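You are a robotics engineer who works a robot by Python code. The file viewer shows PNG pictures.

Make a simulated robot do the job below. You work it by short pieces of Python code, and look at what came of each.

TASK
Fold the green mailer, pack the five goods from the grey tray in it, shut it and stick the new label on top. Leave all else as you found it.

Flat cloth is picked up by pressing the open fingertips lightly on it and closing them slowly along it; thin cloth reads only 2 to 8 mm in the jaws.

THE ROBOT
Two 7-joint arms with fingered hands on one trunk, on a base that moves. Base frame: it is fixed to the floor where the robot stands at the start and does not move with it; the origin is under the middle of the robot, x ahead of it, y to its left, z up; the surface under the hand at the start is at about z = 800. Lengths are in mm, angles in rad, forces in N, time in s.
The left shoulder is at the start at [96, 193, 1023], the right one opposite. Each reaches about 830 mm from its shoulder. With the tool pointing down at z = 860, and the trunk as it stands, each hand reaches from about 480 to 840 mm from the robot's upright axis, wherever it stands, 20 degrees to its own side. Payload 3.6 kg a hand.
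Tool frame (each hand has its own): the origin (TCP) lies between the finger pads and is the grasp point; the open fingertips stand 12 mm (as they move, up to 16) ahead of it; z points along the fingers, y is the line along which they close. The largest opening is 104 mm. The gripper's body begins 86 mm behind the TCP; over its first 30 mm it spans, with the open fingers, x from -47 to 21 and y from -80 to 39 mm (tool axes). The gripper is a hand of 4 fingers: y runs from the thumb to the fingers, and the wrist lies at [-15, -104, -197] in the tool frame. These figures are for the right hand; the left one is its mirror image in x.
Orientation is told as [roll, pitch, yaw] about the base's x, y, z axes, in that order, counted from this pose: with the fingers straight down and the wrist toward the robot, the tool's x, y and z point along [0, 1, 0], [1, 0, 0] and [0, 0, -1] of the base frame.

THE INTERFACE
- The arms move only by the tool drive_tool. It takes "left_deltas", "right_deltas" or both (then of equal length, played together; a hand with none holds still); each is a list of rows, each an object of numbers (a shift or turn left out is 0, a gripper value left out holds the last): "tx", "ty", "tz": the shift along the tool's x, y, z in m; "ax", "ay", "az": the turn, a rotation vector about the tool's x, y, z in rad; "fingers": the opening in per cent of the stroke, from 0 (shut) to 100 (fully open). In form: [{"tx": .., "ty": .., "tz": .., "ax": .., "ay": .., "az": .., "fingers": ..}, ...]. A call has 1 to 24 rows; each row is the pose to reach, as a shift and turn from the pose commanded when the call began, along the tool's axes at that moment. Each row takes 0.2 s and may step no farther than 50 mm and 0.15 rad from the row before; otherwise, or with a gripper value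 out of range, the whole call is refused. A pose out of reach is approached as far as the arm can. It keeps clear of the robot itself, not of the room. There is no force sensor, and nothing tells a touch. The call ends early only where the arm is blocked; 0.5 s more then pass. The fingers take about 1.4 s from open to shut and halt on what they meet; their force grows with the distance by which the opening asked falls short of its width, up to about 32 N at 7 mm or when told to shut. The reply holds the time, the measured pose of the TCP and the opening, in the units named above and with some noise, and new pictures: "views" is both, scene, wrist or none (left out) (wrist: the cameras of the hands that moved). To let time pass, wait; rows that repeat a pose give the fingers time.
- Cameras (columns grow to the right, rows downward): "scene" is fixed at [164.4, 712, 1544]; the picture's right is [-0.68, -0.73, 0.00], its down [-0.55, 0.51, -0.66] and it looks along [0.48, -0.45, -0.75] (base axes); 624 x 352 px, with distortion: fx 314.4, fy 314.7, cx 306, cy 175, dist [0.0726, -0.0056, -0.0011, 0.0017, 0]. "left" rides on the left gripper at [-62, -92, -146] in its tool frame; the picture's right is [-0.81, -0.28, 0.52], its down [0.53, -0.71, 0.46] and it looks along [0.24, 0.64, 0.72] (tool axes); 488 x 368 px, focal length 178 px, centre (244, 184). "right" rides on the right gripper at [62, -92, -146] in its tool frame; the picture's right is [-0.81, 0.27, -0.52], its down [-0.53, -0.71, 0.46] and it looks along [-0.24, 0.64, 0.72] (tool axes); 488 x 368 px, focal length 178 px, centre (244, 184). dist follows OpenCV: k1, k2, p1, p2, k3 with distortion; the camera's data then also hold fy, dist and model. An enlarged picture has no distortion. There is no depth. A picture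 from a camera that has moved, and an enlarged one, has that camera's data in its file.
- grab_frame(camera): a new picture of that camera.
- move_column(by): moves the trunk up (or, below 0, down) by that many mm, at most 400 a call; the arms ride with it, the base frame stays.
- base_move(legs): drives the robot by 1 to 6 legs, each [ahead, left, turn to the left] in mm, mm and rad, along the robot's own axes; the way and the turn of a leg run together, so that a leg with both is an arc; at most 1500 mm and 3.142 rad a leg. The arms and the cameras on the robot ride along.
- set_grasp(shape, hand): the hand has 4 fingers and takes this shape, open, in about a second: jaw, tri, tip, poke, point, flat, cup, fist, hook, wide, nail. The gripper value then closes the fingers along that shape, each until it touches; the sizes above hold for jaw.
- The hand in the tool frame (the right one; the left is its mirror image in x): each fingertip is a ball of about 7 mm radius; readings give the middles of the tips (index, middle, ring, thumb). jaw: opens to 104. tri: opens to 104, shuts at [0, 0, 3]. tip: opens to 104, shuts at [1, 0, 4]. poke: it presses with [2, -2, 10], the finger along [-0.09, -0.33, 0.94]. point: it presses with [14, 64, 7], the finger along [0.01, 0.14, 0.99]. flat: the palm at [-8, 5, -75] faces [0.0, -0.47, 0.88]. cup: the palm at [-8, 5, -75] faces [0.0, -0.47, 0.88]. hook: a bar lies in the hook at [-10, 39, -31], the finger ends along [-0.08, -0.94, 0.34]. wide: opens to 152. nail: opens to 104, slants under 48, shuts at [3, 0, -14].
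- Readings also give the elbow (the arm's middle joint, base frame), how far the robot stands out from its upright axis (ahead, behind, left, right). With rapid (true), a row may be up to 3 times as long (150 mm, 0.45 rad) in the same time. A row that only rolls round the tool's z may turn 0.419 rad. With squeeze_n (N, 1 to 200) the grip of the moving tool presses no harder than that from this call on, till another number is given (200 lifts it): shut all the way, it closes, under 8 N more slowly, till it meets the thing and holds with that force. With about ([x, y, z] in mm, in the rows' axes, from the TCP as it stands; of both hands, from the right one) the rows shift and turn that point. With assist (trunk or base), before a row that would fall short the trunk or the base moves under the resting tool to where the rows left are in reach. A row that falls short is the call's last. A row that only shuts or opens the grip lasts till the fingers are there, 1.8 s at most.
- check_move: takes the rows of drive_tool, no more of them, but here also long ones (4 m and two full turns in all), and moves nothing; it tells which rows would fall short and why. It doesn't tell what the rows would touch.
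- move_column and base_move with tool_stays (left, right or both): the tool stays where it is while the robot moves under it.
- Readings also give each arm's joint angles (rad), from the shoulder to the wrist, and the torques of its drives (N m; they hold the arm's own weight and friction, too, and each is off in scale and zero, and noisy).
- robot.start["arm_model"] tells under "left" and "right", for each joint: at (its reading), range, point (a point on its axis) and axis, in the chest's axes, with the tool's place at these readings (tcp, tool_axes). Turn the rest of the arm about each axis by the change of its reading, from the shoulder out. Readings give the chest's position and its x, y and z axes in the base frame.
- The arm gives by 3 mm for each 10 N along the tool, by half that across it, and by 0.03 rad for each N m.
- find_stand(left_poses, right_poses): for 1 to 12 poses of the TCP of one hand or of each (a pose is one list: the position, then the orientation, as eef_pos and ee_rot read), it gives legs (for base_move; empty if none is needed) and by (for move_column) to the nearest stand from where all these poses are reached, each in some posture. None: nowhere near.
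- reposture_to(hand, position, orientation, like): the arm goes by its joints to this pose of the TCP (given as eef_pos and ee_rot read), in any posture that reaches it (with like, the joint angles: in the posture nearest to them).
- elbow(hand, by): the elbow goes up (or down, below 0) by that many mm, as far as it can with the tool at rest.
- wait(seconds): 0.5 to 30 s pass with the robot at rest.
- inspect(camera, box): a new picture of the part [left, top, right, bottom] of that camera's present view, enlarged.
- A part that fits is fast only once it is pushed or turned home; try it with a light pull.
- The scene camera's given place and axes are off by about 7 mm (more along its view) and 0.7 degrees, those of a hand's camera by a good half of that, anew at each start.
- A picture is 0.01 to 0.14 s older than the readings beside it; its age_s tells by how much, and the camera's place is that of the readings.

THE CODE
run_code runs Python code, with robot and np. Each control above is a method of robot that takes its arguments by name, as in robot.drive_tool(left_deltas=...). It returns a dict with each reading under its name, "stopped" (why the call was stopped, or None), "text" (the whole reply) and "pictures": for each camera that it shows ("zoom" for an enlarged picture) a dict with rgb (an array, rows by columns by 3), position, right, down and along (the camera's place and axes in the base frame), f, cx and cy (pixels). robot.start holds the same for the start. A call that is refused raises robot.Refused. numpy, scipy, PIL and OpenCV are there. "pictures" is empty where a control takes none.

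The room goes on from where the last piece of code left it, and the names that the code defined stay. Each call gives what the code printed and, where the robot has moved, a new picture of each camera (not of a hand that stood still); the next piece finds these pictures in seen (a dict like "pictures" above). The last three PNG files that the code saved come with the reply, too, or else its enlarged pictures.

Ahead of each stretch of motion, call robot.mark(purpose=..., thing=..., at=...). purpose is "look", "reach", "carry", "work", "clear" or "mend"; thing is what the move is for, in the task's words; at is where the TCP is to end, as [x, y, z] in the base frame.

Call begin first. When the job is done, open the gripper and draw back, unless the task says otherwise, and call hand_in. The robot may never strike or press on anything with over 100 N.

Request:
begin()

```text
The code runs in /workdir/runs/start0.
time: 0.0
left_eef_pos: [357.0, 481.0, 1021.5]
left_ee_rot: [0.0, 0.001, 0.0]
left_finger_gap: 103.7
left_shape: jaw
left_fingertips: [[-6.1, 57.9, 3.3], [10.7, 59.5, 4.0], [27.6, 60.4, 0.8], [0.2, -59.1, 2.3]]
left_joint angles: [0.264, 1.351, 1.332, 1.911, 1.562, -1.89, 0.134]
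left_joint torques: [3.58, 13.24, 4.62, -1.12, 0.04, 0.7, 0.0]
left_elbow: [89.1, 500.5, 980.6]
right_eef_pos: [480.4, 69.2, 975.1]
right_ee_rot: [-0.002, 0.0, 0.0]
right_finger_gap: 103.7
right_shape: jaw
right_fingertips: [[6.1, 58.6, 2.8], [-10.9, 59.2, 4.5], [-27.8, 58.5, -0.3], [-0.1, -58.8, 2.7]]
right_joint angles: [2.297, 0.147, -1.157, 1.881, -2.051, 2.0, -1.632]
right_joint torques: [21.32, 0.3, 9.71, -0.88, -0.55, 0.2, 0.04]
right_elbow: [406.3, -211.3, 1059.9]
trunk travel left (down, up): [-250.0, 286.0]
robot x, y, heading: [0.6, -0.1, 0.002]
stands out: [556.0, 292.0, 580.0, 278.0]
chest position: [80.1, 0.1, 1034.8]
chest axes: [[0.8012, 0.0, -0.5984], [0.0, 1.0, 0.0], [0.5984, 0.0, 0.8012]]
at 0 s; pictures: scene, right, left
```

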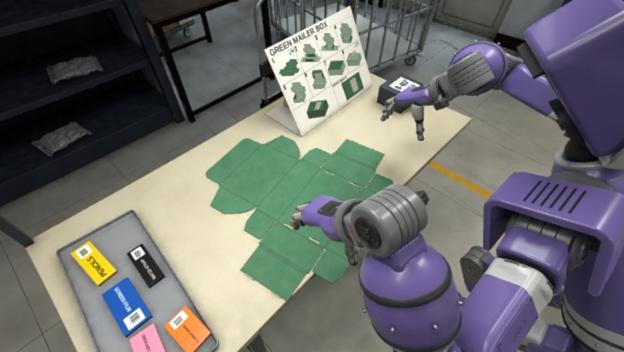

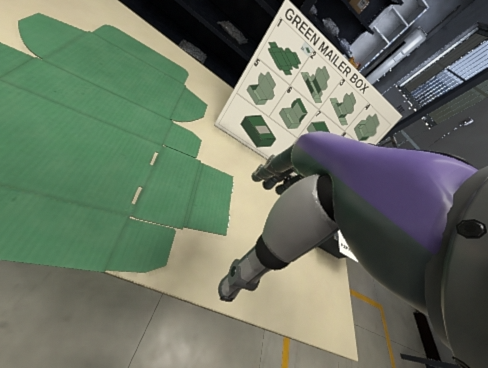

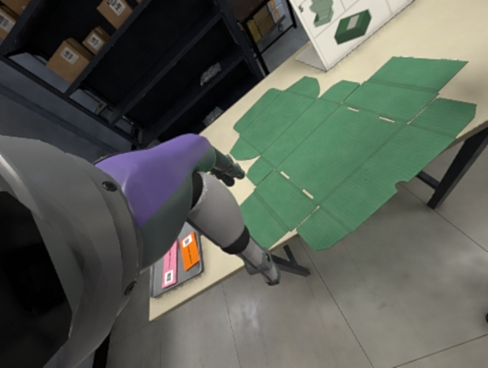

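```python
import numpy as np, cv2, json
from PIL import Image
print(robot.start.keys())
print(robot.start['text'])
print(json.dumps(robot.start['arm_model'],default=str))
for k,v in robot.start['pictures'].items():
    print(k,{a:(b if a!='rgb' else b.shape) for a,b in v.items()})
r=robot.inspect(camera='scene',box=[255,0,385,140])
print(r['text'])
Image.fromarray(r['pictures']['zoom']['rgb']).save('a.png')
r=robot.inspect(camera='right',box=[210,0,410,170])
Image.fromarray(r['pictures']['zoom']['rgb']).save('b.png')
r=robot.inspect(camera='scene',box=[190,120,410,310])
Image.fromarray(r['pictures']['zoom']['rgb']).save('c.png')
```

```text
dict_keys(['stopped', 'text', 'time', 'left_eef_pos', 'left_ee_rot', 'left_finger_gap', 'left_shape', 'left_fingertips', 'left_joint angles', 'left_joint torques', 'left_elbow', 'right_eef_pos', 'right_ee_rot', 'right_finger_gap', 'right_shape', 'right_fingertips', 'right_joint angles', 'right_joint torques', 'right_elbow', 'trunk travel left (down, up)', 'robot x, y, heading', 'stands out', 'chest position', 'chest axes', 'pictures', 'arm_model'])
time: 0.0
left_eef_pos: [357.0, 481.0, 1021.5]
left_ee_rot: [0.0, 0.001, 0.0]
left_finger_gap: 103.7
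left_shape: jaw
left_fingertips: [[-6.1, 57.9, 3.3], [10.7, 59.5, 4.0], [27.6, 60.4, 0.8], [0.2, -59.1, 2.3]]
left_joint angles: [0.264, 1.351, 1.332, 1.911, 1.562, -1.89, 0.134]
left_joint torques: [3.58, 13.24, 4.62, -1.12, 0.04, 0.7, 0.0]
left_elbow: [89.1, 500.5, 980.6]
right_eef_pos: [480.4, 69.2, 975.1]
right_ee_rot: [-0.002, 0.0, 0.0]
right_finger_gap: 103.7
right_shape: jaw
right_fingertips: [[6.1, 58.6, 2.8], [-10.9, 59.2, 4.5], [-27.8, 58.5, -0.3], [-0.1, -58.8, 2.7]]
right_joint angles: [2.297, 0.147, -1.157, 1.881, -2.051, 2.0, -1.632]
right_joint torques: [21.32, 0.3, 9.71, -0.88, -0.55, 0.2, 0.04]
right_elbow: [406.3, -211.3, 1059.9]
trunk travel left (down, up): [-250.0, 286.0]
robot x, y, heading: [0.6, -0.1, 0.002]
stands out: [556.0, 292.0, 580.0, 278.0]
chest position: [80.1, 0.1, 1034.8]
chest axes: [[0.8012, 0.0, -0.5984], [0.0, 1.0, 0.0], [0.5984, 0.0, 0.8012]]
{"left": {"at": [0.26442, 1.35106, 1.33204, 1.91183, 1.56137, -1.88949, 0.13387], "range": [[-1.15192, 2.96706], [-0.40143, 2.56563], [-2.56563, 2.56563], [0.03491, 2.51327], [-2.86234, 2.86234], [-2.00713, 2.00713], [-3.00197, 3.00197]], "point": [[20.0, 124.6, 0.0], [20.0, 192.6, 0.0], [25.3, 284.0, -19.7], [37.2, 503.3, -37.1], [35.1, 520.5, 58.0], [27.8, 495.6, 252.1], [80.6, 495.6, 236.7]], "axis": [[0.0, -1.0, 0.0], [0.9653, 0.0, 0.2613], [-0.0569, -0.976, 0.2104], [0.9982, -0.0515, 0.0311], [0.0374, 0.1269, -0.9912], [-0.0377, -0.991, -0.1283], [-0.96, 0.0003, 0.2798]], "slides": [false, false, false, false, false, false, false], "tcp": [229.5, 480.6, 156.5], "tool_axes": [[0.0004, 1.0, 0.0002], [0.8013, -0.0004, 0.5983], [0.5983, -0.0001, -0.8013]]}, "right": {"at": [2.29633, 0.14661, -1.1575, 1.88094, -2.05076, 2.00067, -1.63171], "range": [[-1.15192, 2.96706], [-0.40143, 2.56563], [-2.56563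, 2.56563], [0.03491, 2.51327], [-2.86234, 2.86234], [-2.00713, 2.00713], [-3.00197, 3.00197]], "point": [[20.0, -124.6, 0.0], [20.0, -192.6, 0.0], [89.3, -206.3, 61.4], [246.1, -211.8, 216.2], [229.7, -124.1, 253.6], [154.4, 53.5, 286.9], [207.2, 53.5, 271.5]], "axis": [[0.0, -1.0, 0.0], [0.6636, 0.0, -0.7481], [0.7401, -0.1461, 0.6565], [-0.6516, -0.3974, 0.6462], [-0.3844, 0.9073, 0.1704], [-0.2792, 0.0617, -0.9582], [0.9601, -0.0002, -0.2798]], "slides": [false, false, false, false, false, false, false], "tcp": [356.1, 68.5, 191.4], "tool_axes": [[0.0004, 1.0, 0.0008], [0.8012, -0.0008, 0.5984], [0.5984, 0.0004, -0.8012]]}}
scene {'position': array([ 164.4,  712. , 1544. ]), 'right': array([-0.682 , -0.7313,  0.    ]), 'down': array([-0.5516,  0.5144, -0.6567]), 'along': array([ 0.4802, -0.4478, -0.7542]), 'f': 314.4, 'cx': 306.0, 'cy': 175.0, 'fy': 314.7, 'dist': array([ 0.0726, -0.0056, -0.0011,  0.0017,  0.    ]), 'model': 'radial', 'age_s': 0.089, 'rgb': (352, 624, 3)}
right {'position': array([ 389. ,  131.8, 1121.2]), 'right': array([ 0.2752, -0.8097,  0.5183]), 'down': array([-0.7129, -0.5336, -0.455 ]), 'along': array([ 0.645 , -0.2444, -0.7241]), 'f': 178.1, 'cx': 244.0, 'cy': 184.0, 'age_s': 0.089, 'rgb': (368, 488, 3)}
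left {'position': array([ 265.4,  417.9, 1168.3]), 'right': array([-0.2754, -0.8102, -0.5174]), 'down': array([-0.7124,  0.5334, -0.4561]), 'along': array([ 0.6455,  0.243 , -0.7241]), 'f': 178.1, 'cx': 244.0, 'cy': 184.0, 'age_s': 0.082, 'rgb': (368, 488, 3)}
2.57 times; it has an f, cx and cy of its own
at 0 s; pictures: a.png, b.png, c.png
```

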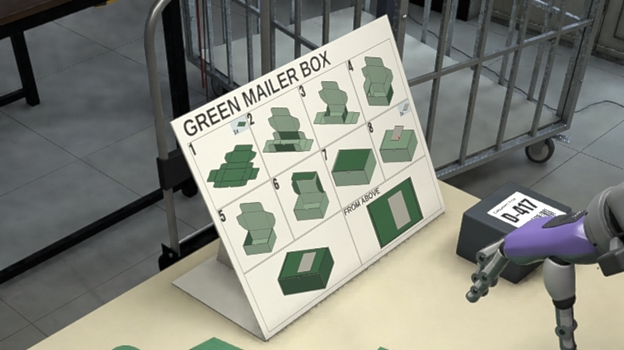

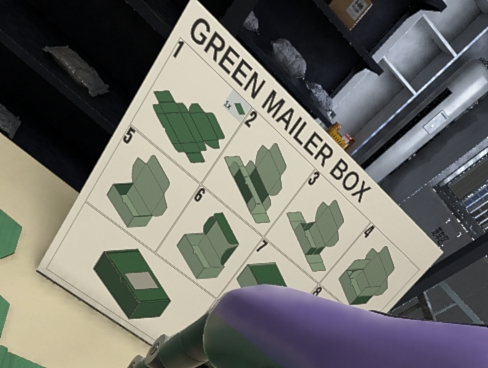

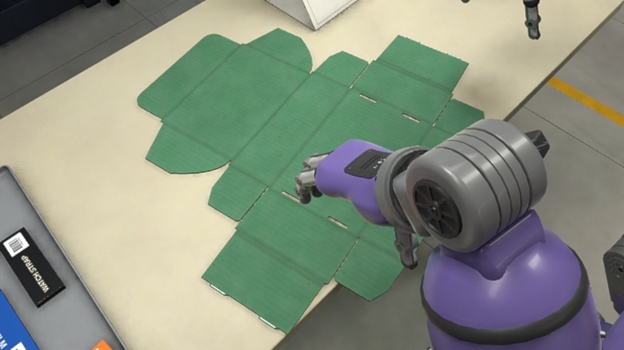

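```python
def zoom(cam,box,name=None):
    r=robot.inspect(camera=cam,box=box)
    p=r['pictures']['zoom']
    if name: Image.fromarray(p['rgb']).save(name)
    return p
p=zoom('scene',[272,40,332,100],'a.png');print(p['rgb'].shape,p['f'])
p=zoom('scene',[315,15,375,75],'b.png')
p=zoom('scene',[295,65,375,130],'c.png')
```

```text
(350, 624, 3) 1884.2
at 0 s; pictures: a.png, b.png, c.png
```

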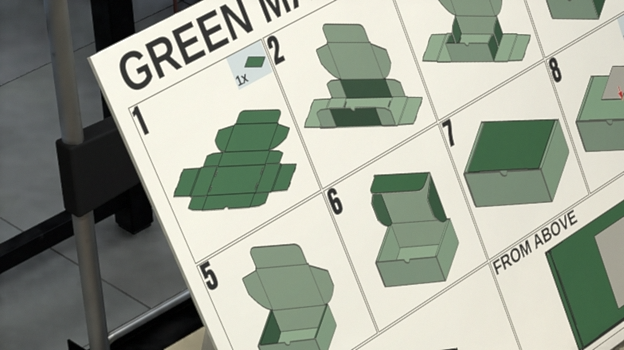

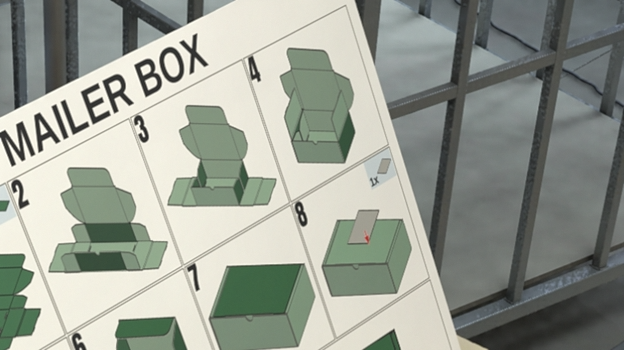

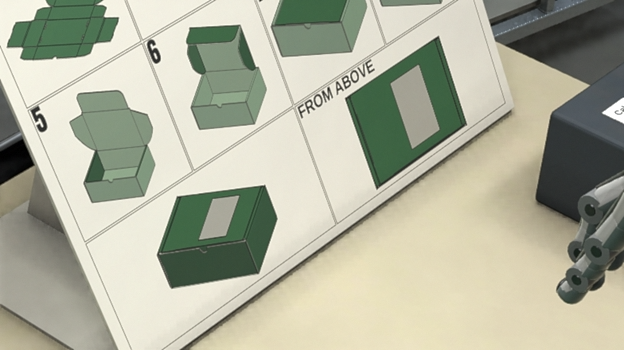

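```python
p=zoom('right',[255,30,335,110],'a.png');print(p['rgb'].shape,p['f'])
p=zoom('right',[310,60,390,140],'b.png')
p=zoom('right',[235,70,315,150],'c.png')
```

```text
(368, 488, 3) 819.3
at 0 s; pictures: a.png, b.png, c.png
```

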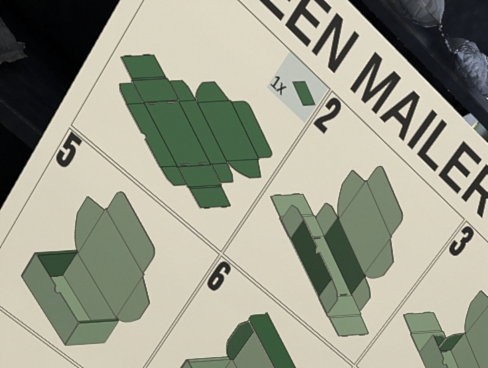

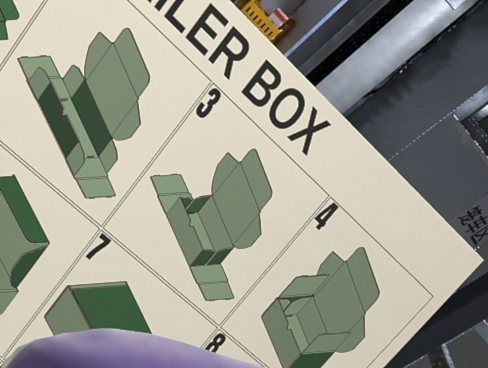

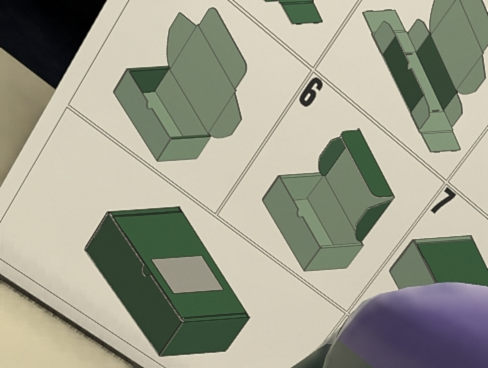

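```python
def proj(p,P):
    P=np.asarray(P,float); d=P-p['position']
    x=d@p['right'];y=d@p['down'];z=d@p['along']
    x=x/z;y=y/z
    if 'dist' in p and p.get('dist') is not None:
        k1,k2,p1,p2,k3=p['dist'];r2=x*x+y*y
        s=1+k1*r2+k2*r2*r2+k3*r2**3
        x,y=x*s+2*p1*x*y+p2*(r2+2*x*x),y*s+p1*(r2+2*y*y)+2*p2*x*y
    return np.stack([p['cx']+p['f']*x,p['cy']+p.get('fy',p['f'])*y],-1),z
def ray(p,u,v):
    x=(u-p['cx'])/p['f'];y=(v-p['cy'])/p.get('fy',p['f'])
    if 'dist' in p and p.get('dist') is not None:
        q=cv2.undistortPoints(np.array([[[x,y]]],float),np.eye(3),np.array(p['dist']))[0,0];x,y=q
    d=p['along']+x*p['right']+y*p['down'];return d/np.linalg.norm(d)
def hit(p,u,v,z=800):
    d=ray(p,u,v);t=(z-p['position'][2])/d[2];return p['position']+t*d
def tri(obs):
    A=np.zeros((3,3));b=np.zeros(3)
    for p,u,v in obs:
        d=ray(p,u,v);M=np.eye(3)-np.outer(d,d);A+=M;b+=M@p['position']
    X=np.linalg.solve(A,b)
    return X,[float(np.linalg.norm(np.cross(X-p['position'],ray(p,u,v)))) for p,u,v in obs]
def ortho(ps,x0,x1,y0,y1,z=800,s=1.5,grid=50,name=None):
    # picture: up = +x, left=+y
    H=int((x1-x0)*s);W=int((y1-y0)*s)
    X=x1-(np.arange(H)+.5)/s;Y=y1-(np.arange(W)+.5)/s
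    P=np.stack(list(np.meshgrid(X,Y,indexing='ij'))+[np.full((H,W),z)],-1)
    out=np.zeros((H,W,3),np.uint8)
    for p in ps:
        uv,zz=proj(p,P);h,w=p['rgb'].shape[:2]
        uv=uv-0.5
        m=(uv[...,0]>=0)&(uv[...,0]<=w-1)&(uv[...,1]>=0)&(uv[...,1]<=h-1)&(zz>0)
        im=cv2.remap(p['rgb'],uv[...,0].astype(np.float32),uv[...,1].astype(np.float32),cv2.INTER_CUBIC)
        out[m]=im[m]
    if grid:
        o=out.copy()
        for x in range(int(np.ceil(x0/grid)*grid),int(x1),grid):
            r=int((x1-x)*s);cv2.line(o,(0,r),(W,r),(255,255,0),1)
        for y in range(int(np.ceil(y0/grid)*grid),int(y1),grid):
            c=int((y1-y)*s);cv2.line(o,(c,0),(c,H),(255,255,0),1)
        out=cv2.addWeighted(out,.75,o,.25,0)
        for x in range(int(np.ceil(x0/grid)*grid),int(x1),grid):
            cv2.putText(out,str(x),(2,int((x1-x)*s)-2),0,.4,(255,0,0),1)
        for y in range(int(np.ceil(y0/grid)*grid),int(y1),grid):
            cv2.putText(out,str(y),(int((y1-y)*s)+2,12),0,.4,(255,0,0),1)
    if name: Image.fromarray(out).save(name)
    return out
def tiles(cam,box,w,h):
    ps=[]
    l,t,r,b=box
    for v in np.arange(t,b,h*0.85):
        for u in np.arange(l,r,w*0.85):
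            W,H=(624,352) if cam=='scene' else (488,368)
            u0=min(u,W-w);v0=min(v,H-h)
            ps.append(zoom(cam,[int(u0),int(v0),int(u0+w),int(v0+h)]))
    return ps
S0=tiles('scene',[20,60,480,352],160,90)
R0=tiles('right',[0,0,360,368],162,122)
L0=tiles('left',[140,40,488,330],162,122)
print(len(S0),len(R0),len(L0))
ortho(S0,250,950,-300,1000,s=1.1,name='a.png')
ortho(R0,280,850,-150,620,s=1.6,name='b.png')
ortho(L0,280,850,-150,620,s=1.6,name='c.png');
```

```text
16 12 9
at 0 s; pictures: a.png, b.png, c.png
```

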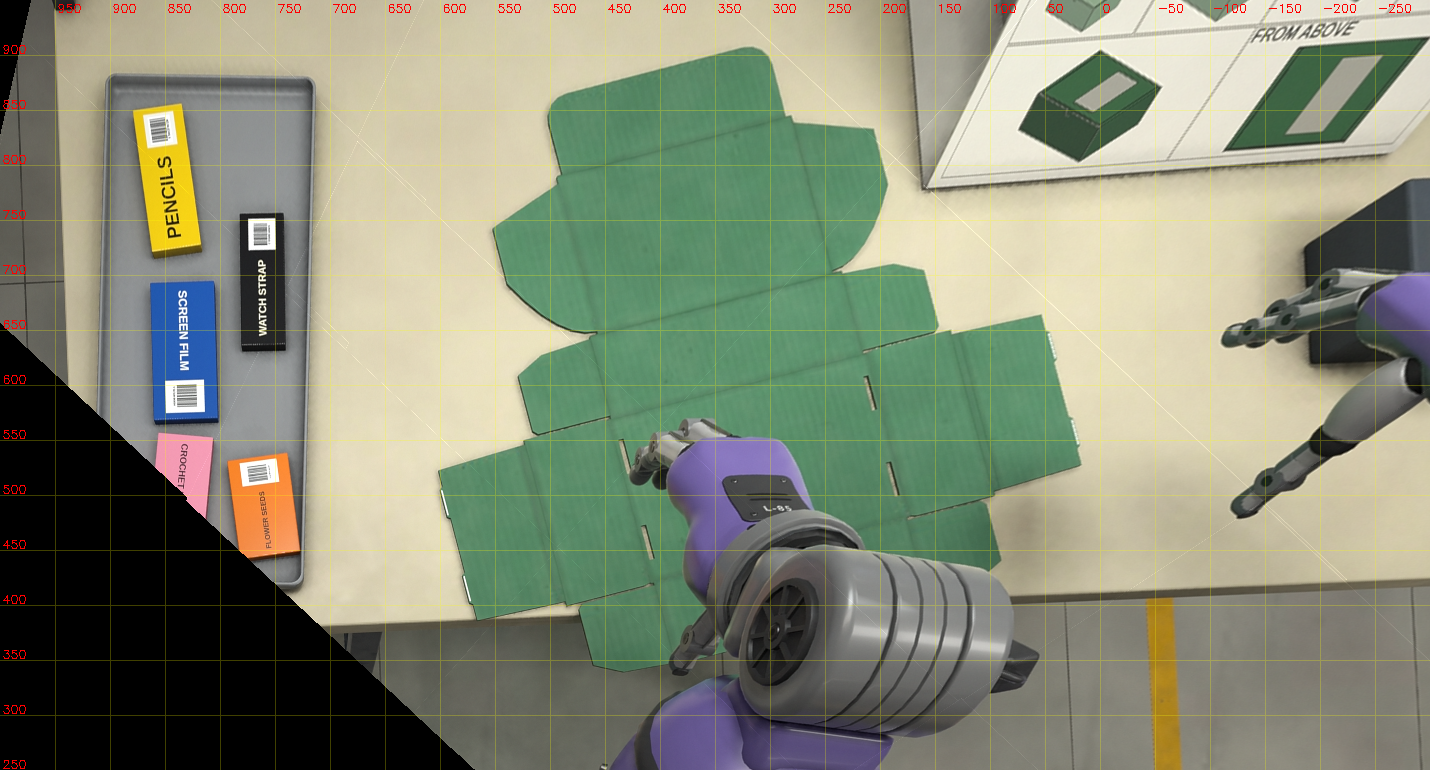

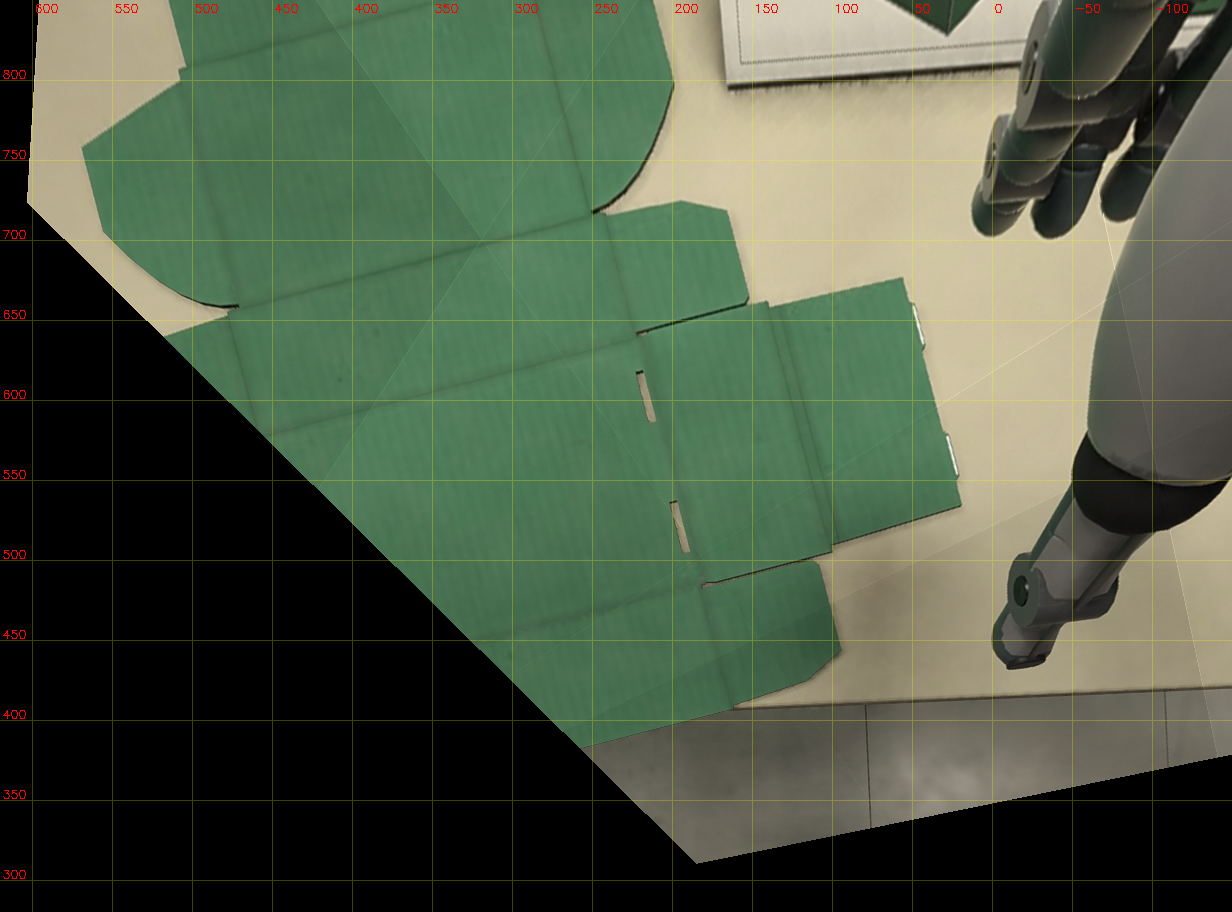

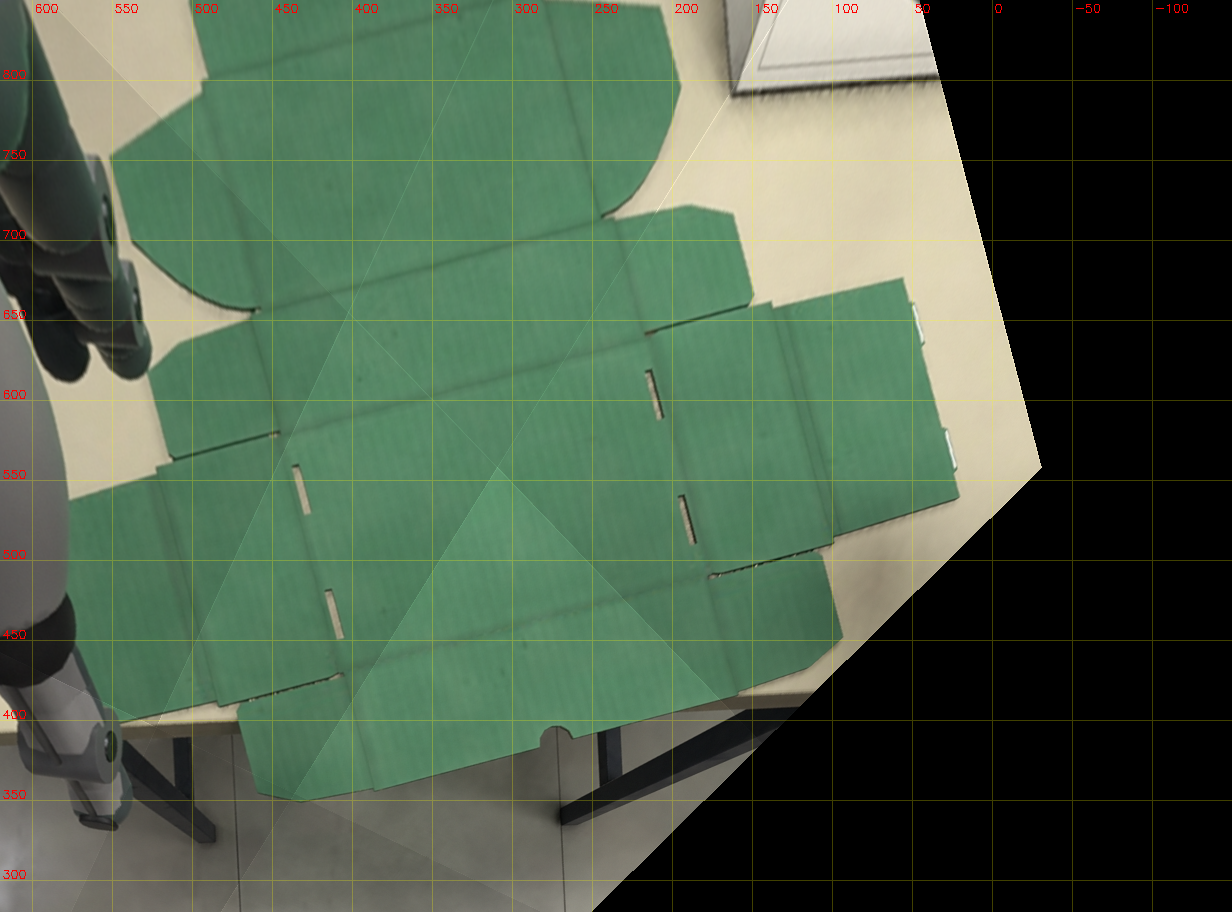

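```python
p=zoom('scene',[365,65,445,125],'a.png')
p=zoom('scene',[50,200,230,352],'b.png')
p=zoom('right',[120,130,250,250],'c.png')
```

```text
at 0 s; pictures: a.png, b.png, c.png
```

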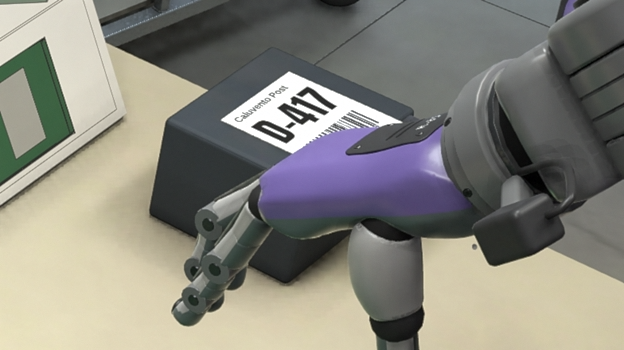

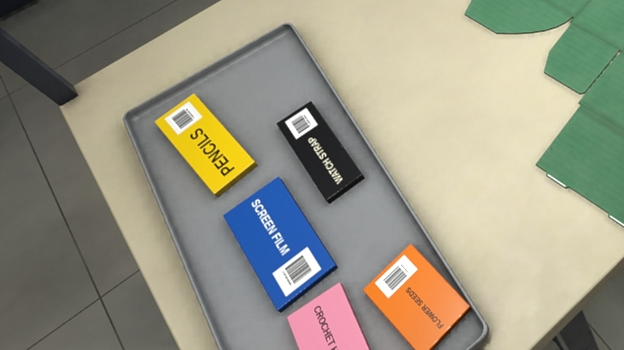

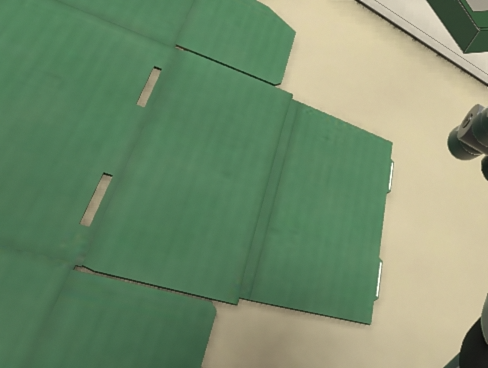

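```python
S1=tiles('scene',[195,130,400,305],104,59)
R1=tiles('right',[0,10,250,290],90,68)
L1=tiles('left',[220,45,488,260],90,68)
print(len(S1),len(R1),len(L1))
def frame(cx,cy,th):
    return np.array([cx,cy,0.]),np.array([np.cos(th),np.sin(th),0]),np.array([-np.sin(th),np.cos(th),0])
BF=frame(535,312,np.radians(14.5))
def render(ps,P):
    H,W=P.shape[:2]
    out=np.zeros((H,W,3),np.uint8);best=np.full((H,W),1e9)
    for p in ps:
        uv,zz=proj(p,P);h,w=p['rgb'].shape[:2]
        uv=uv-0.5
        sc=np.maximum(abs(uv[...,0]-w/2)/(w/2),abs(uv[...,1]-h/2)/(h/2))
        m=(sc<0.995)&(zz>0)&(sc<best)
        if not m.any(): continue
        im=cv2.remap(p['rgb'],uv[...,0].astype(np.float32),uv[...,1].astype(np.float32),cv2.INTER_CUBIC)
        out[m]=im[m];best[m]=sc[m]
    return out
def orthoB(ps,F,u0,u1,v0,v1,z=802,s=2,grid=20,name=None):
    H=int((u1-u0)*s);W=int((v1-v0)*s)
    U=u1-(np.arange(H)+.5)/s;V=v1-(np.arange(W)+.5)/s
    P=F[0]+U[:,None,None]*F[1]+V[None,:,None]*F[2]+np.array([0,0,z])
    out=render(ps,P)
    if grid:
        o=out.copy()
        xs=range(int(np.ceil(u0/grid)*grid),int(u1),grid);ys=range(int(np.ceil(v0/grid)*grid),int(v1),grid)
        for x in xs: r=int((u1-x)*s);cv2.line(o,(0,r),(W,r),(255,255,0),1)
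        for y in ys: c=int((v1-y)*s);cv2.line(o,(c,0),(c,H),(255,255,0),1)
        out=cv2.addWeighted(out,.8,o,.2,0)
        for x in xs: cv2.putText(out,str(x),(2,int((u1-x)*s)-2),0,.35,(255,0,0),1)
        for y in ys: cv2.putText(out,str(y),(int((v1-y)*s)+2,12),0,.35,(255,0,0),1)
    if name: Image.fromarray(out).save(name)
    return out
orthoB(S1,BF,-180,400,-320,320,name='a.png')
orthoB(R1,BF,-180,400,-320,320,name='b.png')
orthoB(L1,BF,-180,400,-320,320,name='c.png');
```

```text
12 20 16
at 0 s; pictures: a.png, b.png, c.png
```

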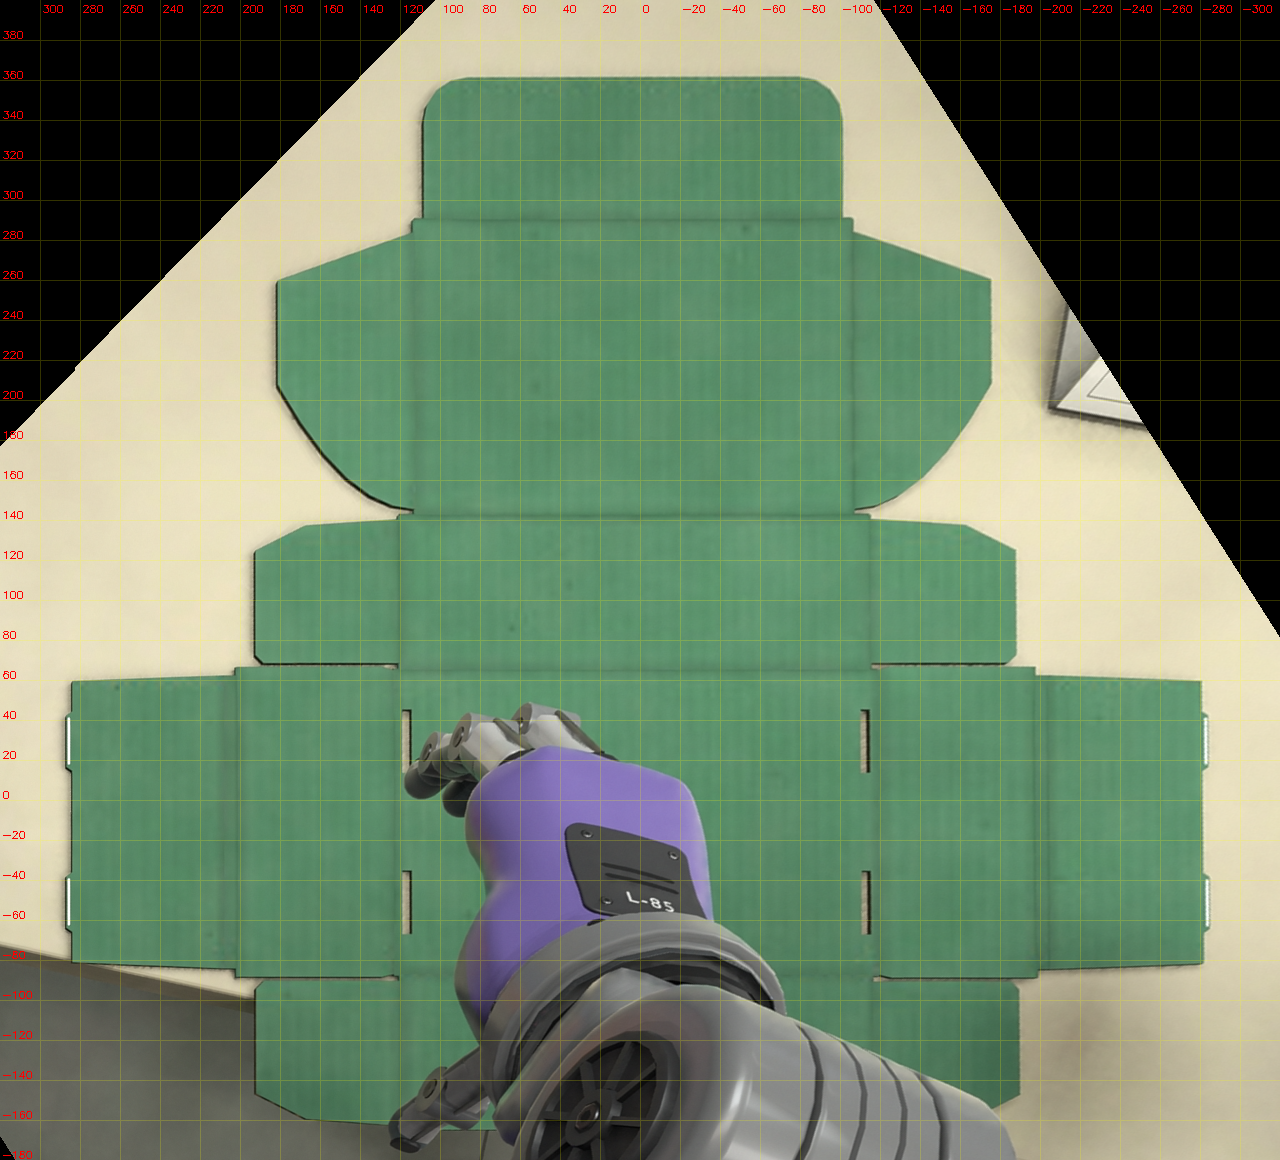

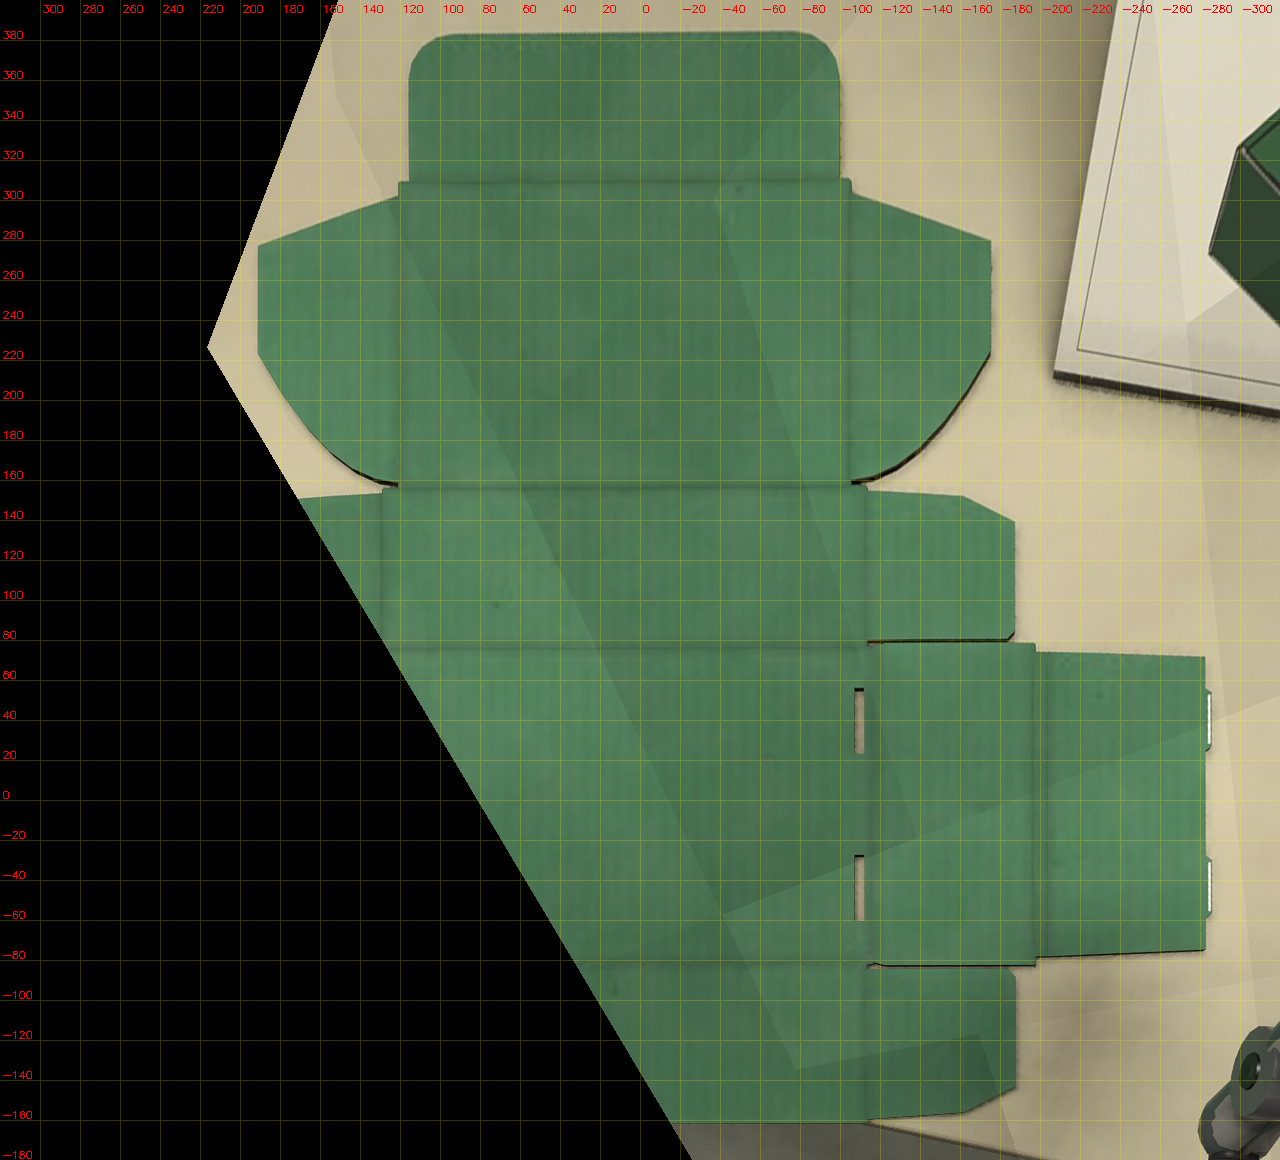

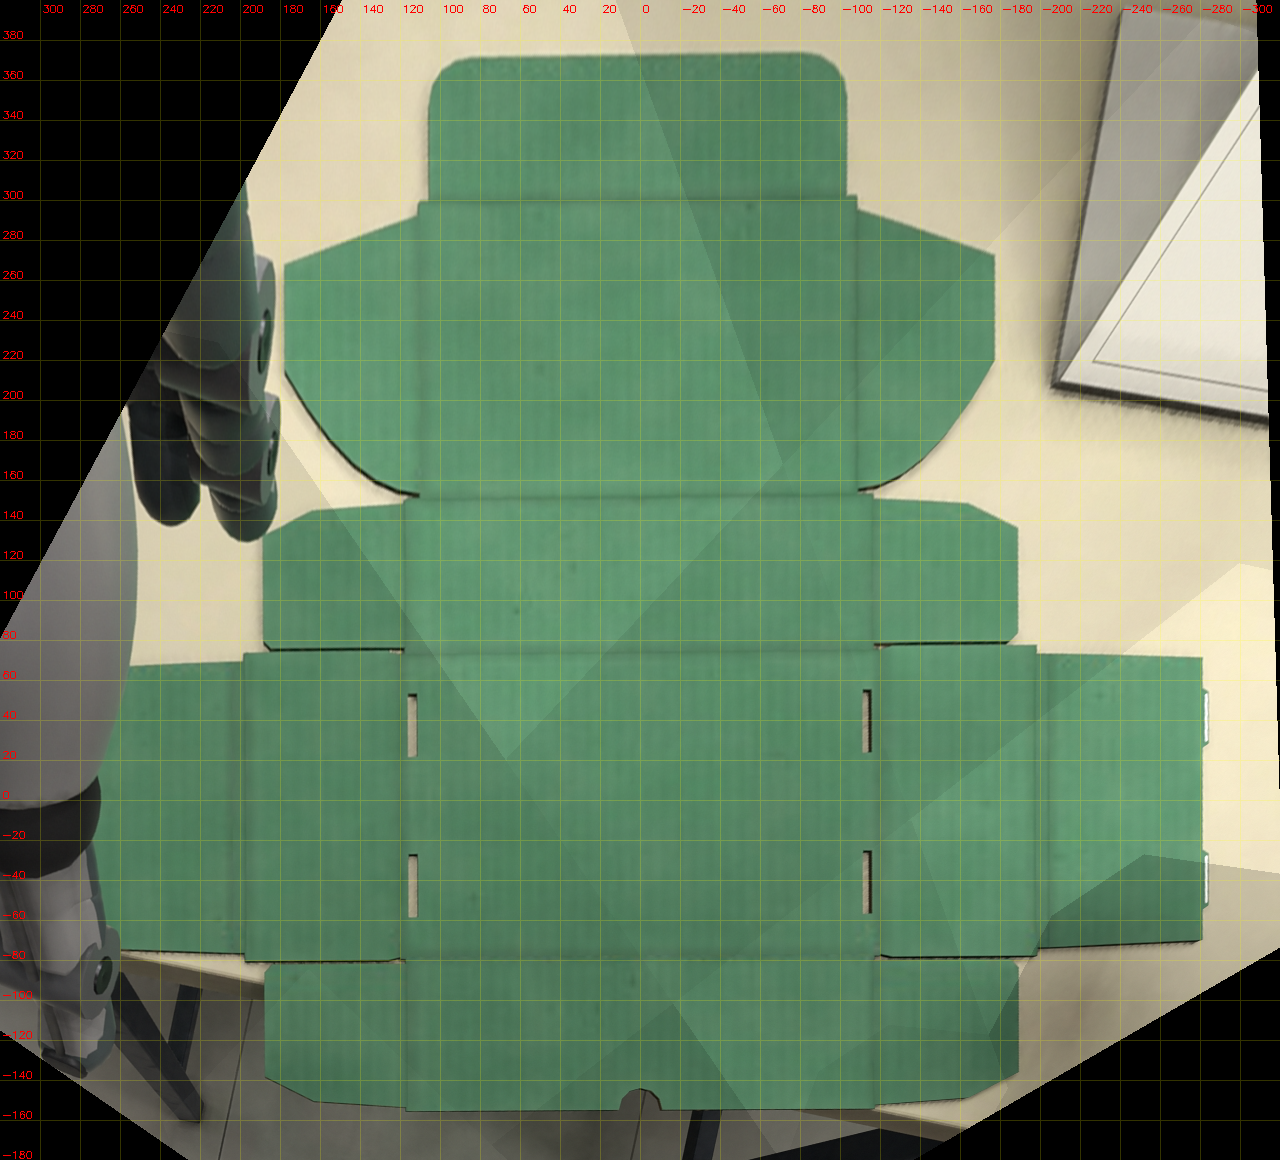

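```python
from scipy.optimize import least_squares
from scipy.spatial.transform import Rotation as Rot
pa=dict(l1=(412,219),r1=(853,218),l2=(277,281),l3=(277,384),r2=(991,279),r3=(991,383),l4=(255,552),l5=(305,526),r4=(1016,550),r5=(966,525),l6=(235,668),r6=(1035,667),l7=(72,682),l8=(72,962),r7=(1202,681),r8=(1204,963),rs1=(865,710),rs2=(865,772),rs3=(866,871),rs4=(866,934),ls1=(407,710),ls2=(407,772),ls3=(407,871),ls4=(407,934),l9=(255,1094),l10=(305,1119),r9=(1019,1094),l11=(235,977),r11=(1038,977))
pb=dict(l1=(399,182),r1=(851,179),l2=(258,246),l3=(258,354),r2=(991,241),r3=(991,351),r4=(1015,521),r5=(963,496),r6=(1035,643),r7=(1205,657),r8=(1205,950),rs1=(859,688),rs2=(859,753),rs3=(859,855),rs4=(859,920),r9=(1015,1087),r10=(964,1112),r11=(1036,965))
pc=dict(l1=(418,202),r1=(857,195),l2=(285,265),l3=(285,371),r2=(995,255),r3=(995,360),l4=(263,535),l5=(313,511),r4=(1018,528),r5=(968,504),l6=(244,653),r6=(1037,645),r7=(1203,658),r8=(1202,939),rs1=(867,690),rs2=(867,752),rs3=(867,851),rs4=(867,913),ls1=(412,694),ls2=(412,756),ls3=(412,855),ls4=(412,917),l9=(265,1077),l10=(314,1101),r9=(1018,1072),r10=(966,1098),l11=(246,961),r11=(1037,956))
cams0=[robot.start['pictures'][k] for k in('scene','right','left')]
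def w3(c,r): return BF[0]+(400-r/2)*BF[1]+(320-c/2)*BF[2]+np.array([0,0,802])
def Rcam(p):
    M=np.stack([p['right'],p['down'],p['along']],1);U,_,Vt=np.linalg.svd(M);return U@Vt
names=sorted(set(pa)|set(pb)|set(pc))
obs0=[]
for ci,pp in enumerate((pa,pb,pc)):
    for n,(c,r) in pp.items():
        d=Rcam(cams0[ci]).T@(w3(c,r)-cams0[ci]['position']);obs0.append((ci,n,d/np.linalg.norm(d)))
def res(x):
    out=[]
    pts={n:np.array([x[19+2*i],x[20+2*i],x[18]]) for i,n in enumerate(names)}
    for ci,n,d in obs0:
        R=Rcam(cams0[ci])@Rot.from_rotvec(x[6*ci+3:6*ci+6]).as_matrix();c=cams0[ci]['position']+Rcam(cams0[ci])@x[6*ci:6*ci+3]
        dw=R@d;t=(x[18]-c[2])/dw[2];out+=list((c+t*dw-pts[n])[:2]/0.5)
    out+=list(x[0:3]/np.array([4,4,7]))+list(x[3:6]/0.007)
    for ci in(1,2): out+=list(x[6*ci:6*ci+3]/2.7)+list(x[6*ci+3:6*ci+6]/0.0045)
    out.append((x[18]-802)/10)
    return np.array(out)
x0=np.zeros(19+2*len(names));x0[18]=802
for i,n in enumerate(names): x0[19+2*i:21+2*i]=w3(*(pc.get(n) or pa.get(n)))[:2]
sol=least_squares(res,x0);x=sol.x
print(np.round(x[:18].reshape(3,6),4),x[18],np.sqrt(np.mean(sol.fun[:-19]**2))*.5)
cov=np.linalg.inv(sol.jac.T@sol.jac);print(np.sqrt(np.diag(cov))[:21].round(4))
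pts0={n:np.array([x[19+2*i],x[20+2*i],x[18]]) for i,n in enumerate(names)}
cen=np.mean([pts0[k] for k in names if 's' in k],0)
dv=sum(pts0['l'+k]-pts0['r'+k] for k in('1','2','3','4','6','7','8','9','11'));th=np.arctan2(-dv[0],dv[1]);print(cen,np.degrees(th))
BF1=frame(cen[0],cen[1],th)
for n in names: print(n,((pts0[n]-cen)@BF1[1]).round(1),((pts0[n]-cen)@BF1[2]).round(1))
CAL={k:x[6*i:6*i+6].copy() for i,k in enumerate(('scene','right','left'))}
```

```text
[[ 4.2801e+00 -2.6931e+00  6.1204e+00  1.0000e-03 -8.9000e-03  5.6000e-03]
 [-4.0944e+00  1.0086e+00  7.0773e+00  9.0000e-04 -2.5000e-03  2.2000e-03]
 [-4.1854e+00 -7.4540e-01 -6.4860e+00 -4.1000e-03  1.5000e-03  7.6000e-03]] 807.2798075543562 0.24048964346279317
[2.6175e+00 2.3183e+00 4.8466e+00 2.0000e-03 2.8000e-03 2.4000e-03
 2.1867e+00 1.9864e+00 2.1053e+00 2.2000e-03 2.2000e-03 2.4000e-03
 1.8800e+00 1.8988e+00 1.8415e+00 2.0000e-03 2.1000e-03 2.2000e-03
 3.3200e+00 4.5310e+00 2.7678e+00]
[527.95334716 314.09098461 807.27980755] 14.53736637314342
l1 300.3 109.0
l10 -147.4 163.5
l11 -77.0 197.5
l2 269.7 176.2
l3 217.6 176.3
l4 135.0 187.5
l5 147.3 162.6
l6 76.7 197.5
l7 69.7 278.4
l8 -69.5 278.6
l9 -135.1 188.0
ls1 55.6 113.0
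ls2 24.7 113.1
ls3 -24.6 113.3
ls4 -55.7 113.4
r1 300.5 -109.0
r10 -148.0 -162.8
r11 -77.3 -197.6
r2 270.0 -176.8
r3 217.8 -176.6
r4 135.1 -188.1
r5 147.4 -163.4
r6 76.9 -197.4
r7 69.8 -279.3
r8 -70.1 -279.0
r9 -135.3 -187.9
rs1 55.5 -113.2
rs2 24.6 -113.2
rs3 -24.5 -113.2
rs4 -55.6 -113.1
at 0 s; pictures: none, as the robot has not moved
```

```python
R0m=np.array([[0,1,0],[1,0,0],[0,0,-1.]]).T
def rpy2R(r): return Rot.from_euler('xyz',r).as_matrix()@R0m
def R2rpy(R): return Rot.from_matrix(R@R0m.T).as_euler('xyz')
def rv(axis,ang): 
    a=np.asarray(axis,float);return Rot.from_rotvec(a/np.linalg.norm(a)*ang).as_matrix()
AM=robot.start['arm_model']
def rodr(a,t):
    K=np.array([[0,-a[2],a[1]],[a[2],0,-a[0]],[-a[1],a[0],0]]);return np.eye(3)+np.sin(t)*K+(1-np.cos(t))*K@K
AMn={h:dict(at=np.array(AM[h]['at']),rng=np.array(AM[h]['range']),pt=np.array(AM[h]['point']),ax=np.array([np.array(a)/np.linalg.norm(a) for a in AM[h]['axis']]),tcp=np.array(AM[h]['tcp']),R=np.array(AM[h]['tool_axes']).T) for h in AM}
def fk(h,q):
    m=AMn[h];R=np.eye(3);t=np.zeros(3);P=[];A=[]
    for i in range(7):
        P.append(R@m['pt'][i]+t);A.append(R@m['ax'][i])
        Ri=rodr(m['ax'][i],q[i]-m['at'][i]);t=t+R@(m['pt'][i]-Ri@m['pt'][i]);R=R@Ri
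    return R@m['tcp']+t,R@m['R'],np.array(P),np.array(A)
def ik(h,p,R,q0,it=60,marg=0.03):
    m=AMn[h];q=np.array(q0,float)
    for _ in range(it):
        pp,RR,P,A=fk(h,q)
        e=np.r_[(p-pp)/300,Rot.from_matrix(R@RR.T).as_rotvec()]
        if np.linalg.norm(e)<5e-4: break
        J=np.vstack([np.cross(A,pp-P).T/300,A.T])
        dq=J.T@np.linalg.solve(J@J.T+2e-3*np.eye(6),e)
        n=np.abs(dq).max()
        if n>0.4: dq*=0.4/n
        q=np.clip(q+dq,m['rng'][:,0]+marg,m['rng'][:,1]-marg)
    return q,np.linalg.norm(e)
for h in AMn:
    p,R,P,A=fk(h,AMn[h]['at'])
    print(h,'wrist in tool',(R.T@(P[5]-p)).round(1),'axis7',(R.T@A[6]).round(3),'upper',np.linalg.norm(P[3]-P[1]).round(1),'fore',np.linalg.norm(P[5]-P[3]).round(1))
T0=804
def Bp(u,v,z,F=None):
    F=F or BF1
    return F[0]+u*F[1]+v*F[2]+np.array([0,0,T0+z])
def BR(yaw=0,pitch=0,roll=0,F=None):
    # yaw about z from box u (deg); pitch>0 raises the fingers' direction forward (tool z toward tool y); roll about the horizontal heading
    F=F or BF1
    th=np.arctan2(F[1][1],F[1][0])
    return rv([0,0,1],th+np.radians(yaw))@rv([1,0,0],np.radians(roll))@rv([0,1,0],-np.radians(pitch))@R0m
def pose6(p,R): return [float(a) for a in list(p)+list(R2rpy(R))]
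def tipP(tip,R,off): return tip-R@np.array(off,float),R
FL=[11,106,-19];FR=[-11,106,-19]
Lp=[tipP(Bp(-137,85,-15),BR(-55),FL),tipP(Bp(-50,85,50),BR(-45),FL),tipP(Bp(130,95,8),BR(-90),FL),tipP(Bp(50,95,50),BR(-110),FL),tipP(Bp(-30,260,8),BR(-90),FL),tipP(Bp(0,60,90),BR(-90),FL),(Bp(0,115,30),BR(-90))]
Rp=[(Bp(0,0,12),BR(20)),(Bp(-76,50,55),BR(0)),(Bp(-76,50,120),BR(0)),tipP(Bp(-30,-260,8),BR(90),FR),tipP(Bp(90,-170,40),BR(100),FR),(Bp(0,-115,30),BR(90))]
r=robot.find_stand(left_poses=[pose6(*a) for a in Lp],right_poses=[pose6(*a) for a in Rp]);print(r['text'])
r=robot.find_stand(left_poses=[pose6(*a) for a in Lp]);print(r['text'])
r=robot.find_stand(right_poses=[pose6(*a) for a in Rp]);print(r['text'])
```

```text
left wrist in tool [  14.9 -104.4 -197.3] axis7 [-0.    -0.602 -0.799] upper 313.4 fore 289.5
right wrist in tool [ -15.  -104.4 -197.2] axis7 [-0.     0.602  0.799] upper 313.4 fore 289.5
legs: [[225.0, 150.0, 0.0], [0.0, 0.0, 0.262]]
by: 200.0
legs: [[150.0, 75.0, 0.0]]
by: -100.0
legs: [[150.0, 75.0, 0.0], [0.0, 0.0, 0.262]]
by: 0.0
at 0 s; pictures: scene
```

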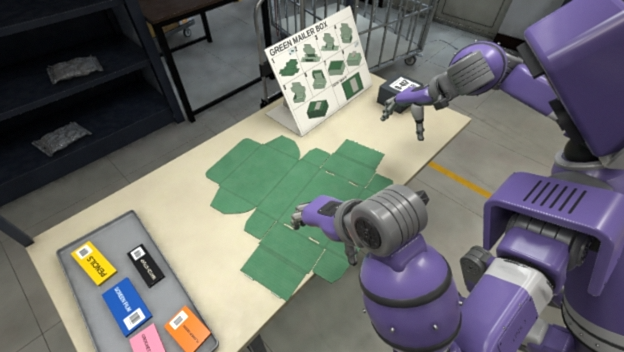

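```python
p=zoom('scene',[330,130,624,352],'a.png')
p=zoom('scene',[280,180,384,275],'b.png')
p=zoom('left',[150,150,488,368],'c.png')
```

```text
at 0 s; pictures: a.png, b.png, c.png
```

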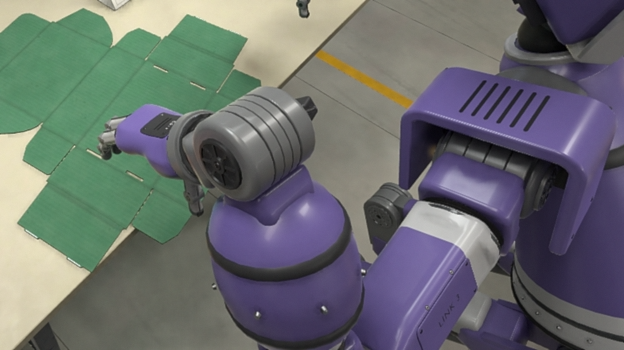

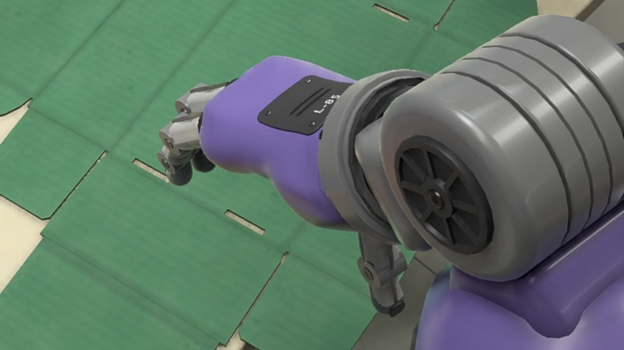

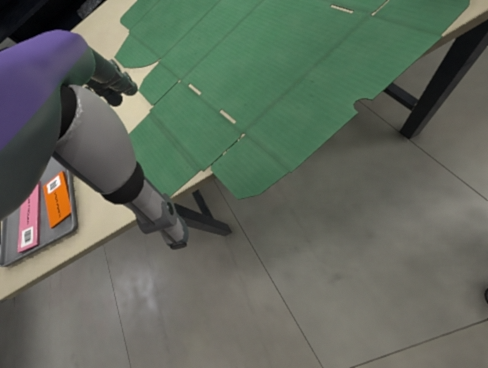

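```python
for uv in [(232,232),(405,138),(486,295),(385,85)]: print(hit(p,*uv,z=0).round())
def chestT(dist,lat,zs,pitch,F=None):
    F=F or BF1
    th=np.arctan2(F[1][1],F[1][0]);R=rv([0,0,1],th)@rv([0,1,0],pitch)
    mid=F[0]-dist*F[1]+lat*F[2]+np.array([0,0,zs])
    return mid-R@np.array([20,0,0]),R
rng=np.random.default_rng(0)
def bestik(h,p,R,C,n=10):
    pc_=C[1].T@(p-C[0]);Rc=C[1].T@R;m=AMn[h];out=[]
    for k in range(n):
        q0=np.array([rng.uniform(0,1.5),rng.uniform(0.1,1.3),rng.uniform(-1,1),1.5,rng.uniform(-2.5,2.5),rng.uniform(-1.5,1.5),rng.uniform(-2.5,2.5)])
        q,e=ik(h,pc_,Rc,q0,it=40)
        if e<2e-3: out.append((np.minimum(q-m['rng'][:,0],m['rng'][:,1]-q).min(),q))
    out.sort(key=lambda a:-a[0]);return out
for zs,pit in((1023,.64),(1120,.4),(1220,.2)):
  for dist in(330,390,450):
    C=chestT(dist,0,zs,pit);s=''
    for h,PP in(('left',Lp),('right',Rp)):
        for p_,R_ in PP:
            o=bestik(h,p_,R_,C,6);s+=' %4.2f'%o[0][0] if o else '  -- '
        s+=' |'
    print(zs,dist,s)
```

```text
[452. 630.   0.]
[492. -49.   0.]
[ 92. 114.   0.]
[ 682. -147.    0.]
1023 330   --   --  0.69 0.41 0.61 0.40 0.40 | 0.13 0.03 0.03 0.48 0.51 0.36 |
1023 390   --   --  0.36 0.42 0.59 0.39 0.07 | 0.25 0.03 0.03 0.35 0.36 0.51 |
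1023 450   --  0.06 0.47 0.05 0.25 0.35 0.22 | 0.56 0.03 0.03 0.35  --  0.23 |
1120 330   --   --  0.73 0.44 0.75 0.40 0.44 | 0.20 0.03 0.03 0.77 0.47 0.44 |
1120 390   --   --  0.77 0.33 0.70 0.59 0.66 | 0.40 0.28  --  0.65 0.31 0.70 |
1120 450  0.06 0.11  --  0.27 0.57 0.32 0.62 | 0.62 0.03 0.03 0.57  --  0.75 |
1220 330  0.11  --  0.88 0.46 0.80 0.51 0.60 | 0.40 0.20 0.04 0.86 0.62 0.60 |
1220 390  0.20 0.12 0.67 0.48 0.95 0.55 0.82 | 0.58 0.26 0.10 0.87 0.62 0.74 |
1220 450  0.32 0.29  --   --  0.53 0.79 0.79 | 0.80 0.31 0.35 0.73  --  0.75 |
at 0 s; pictures: none, as the robot has not moved
```

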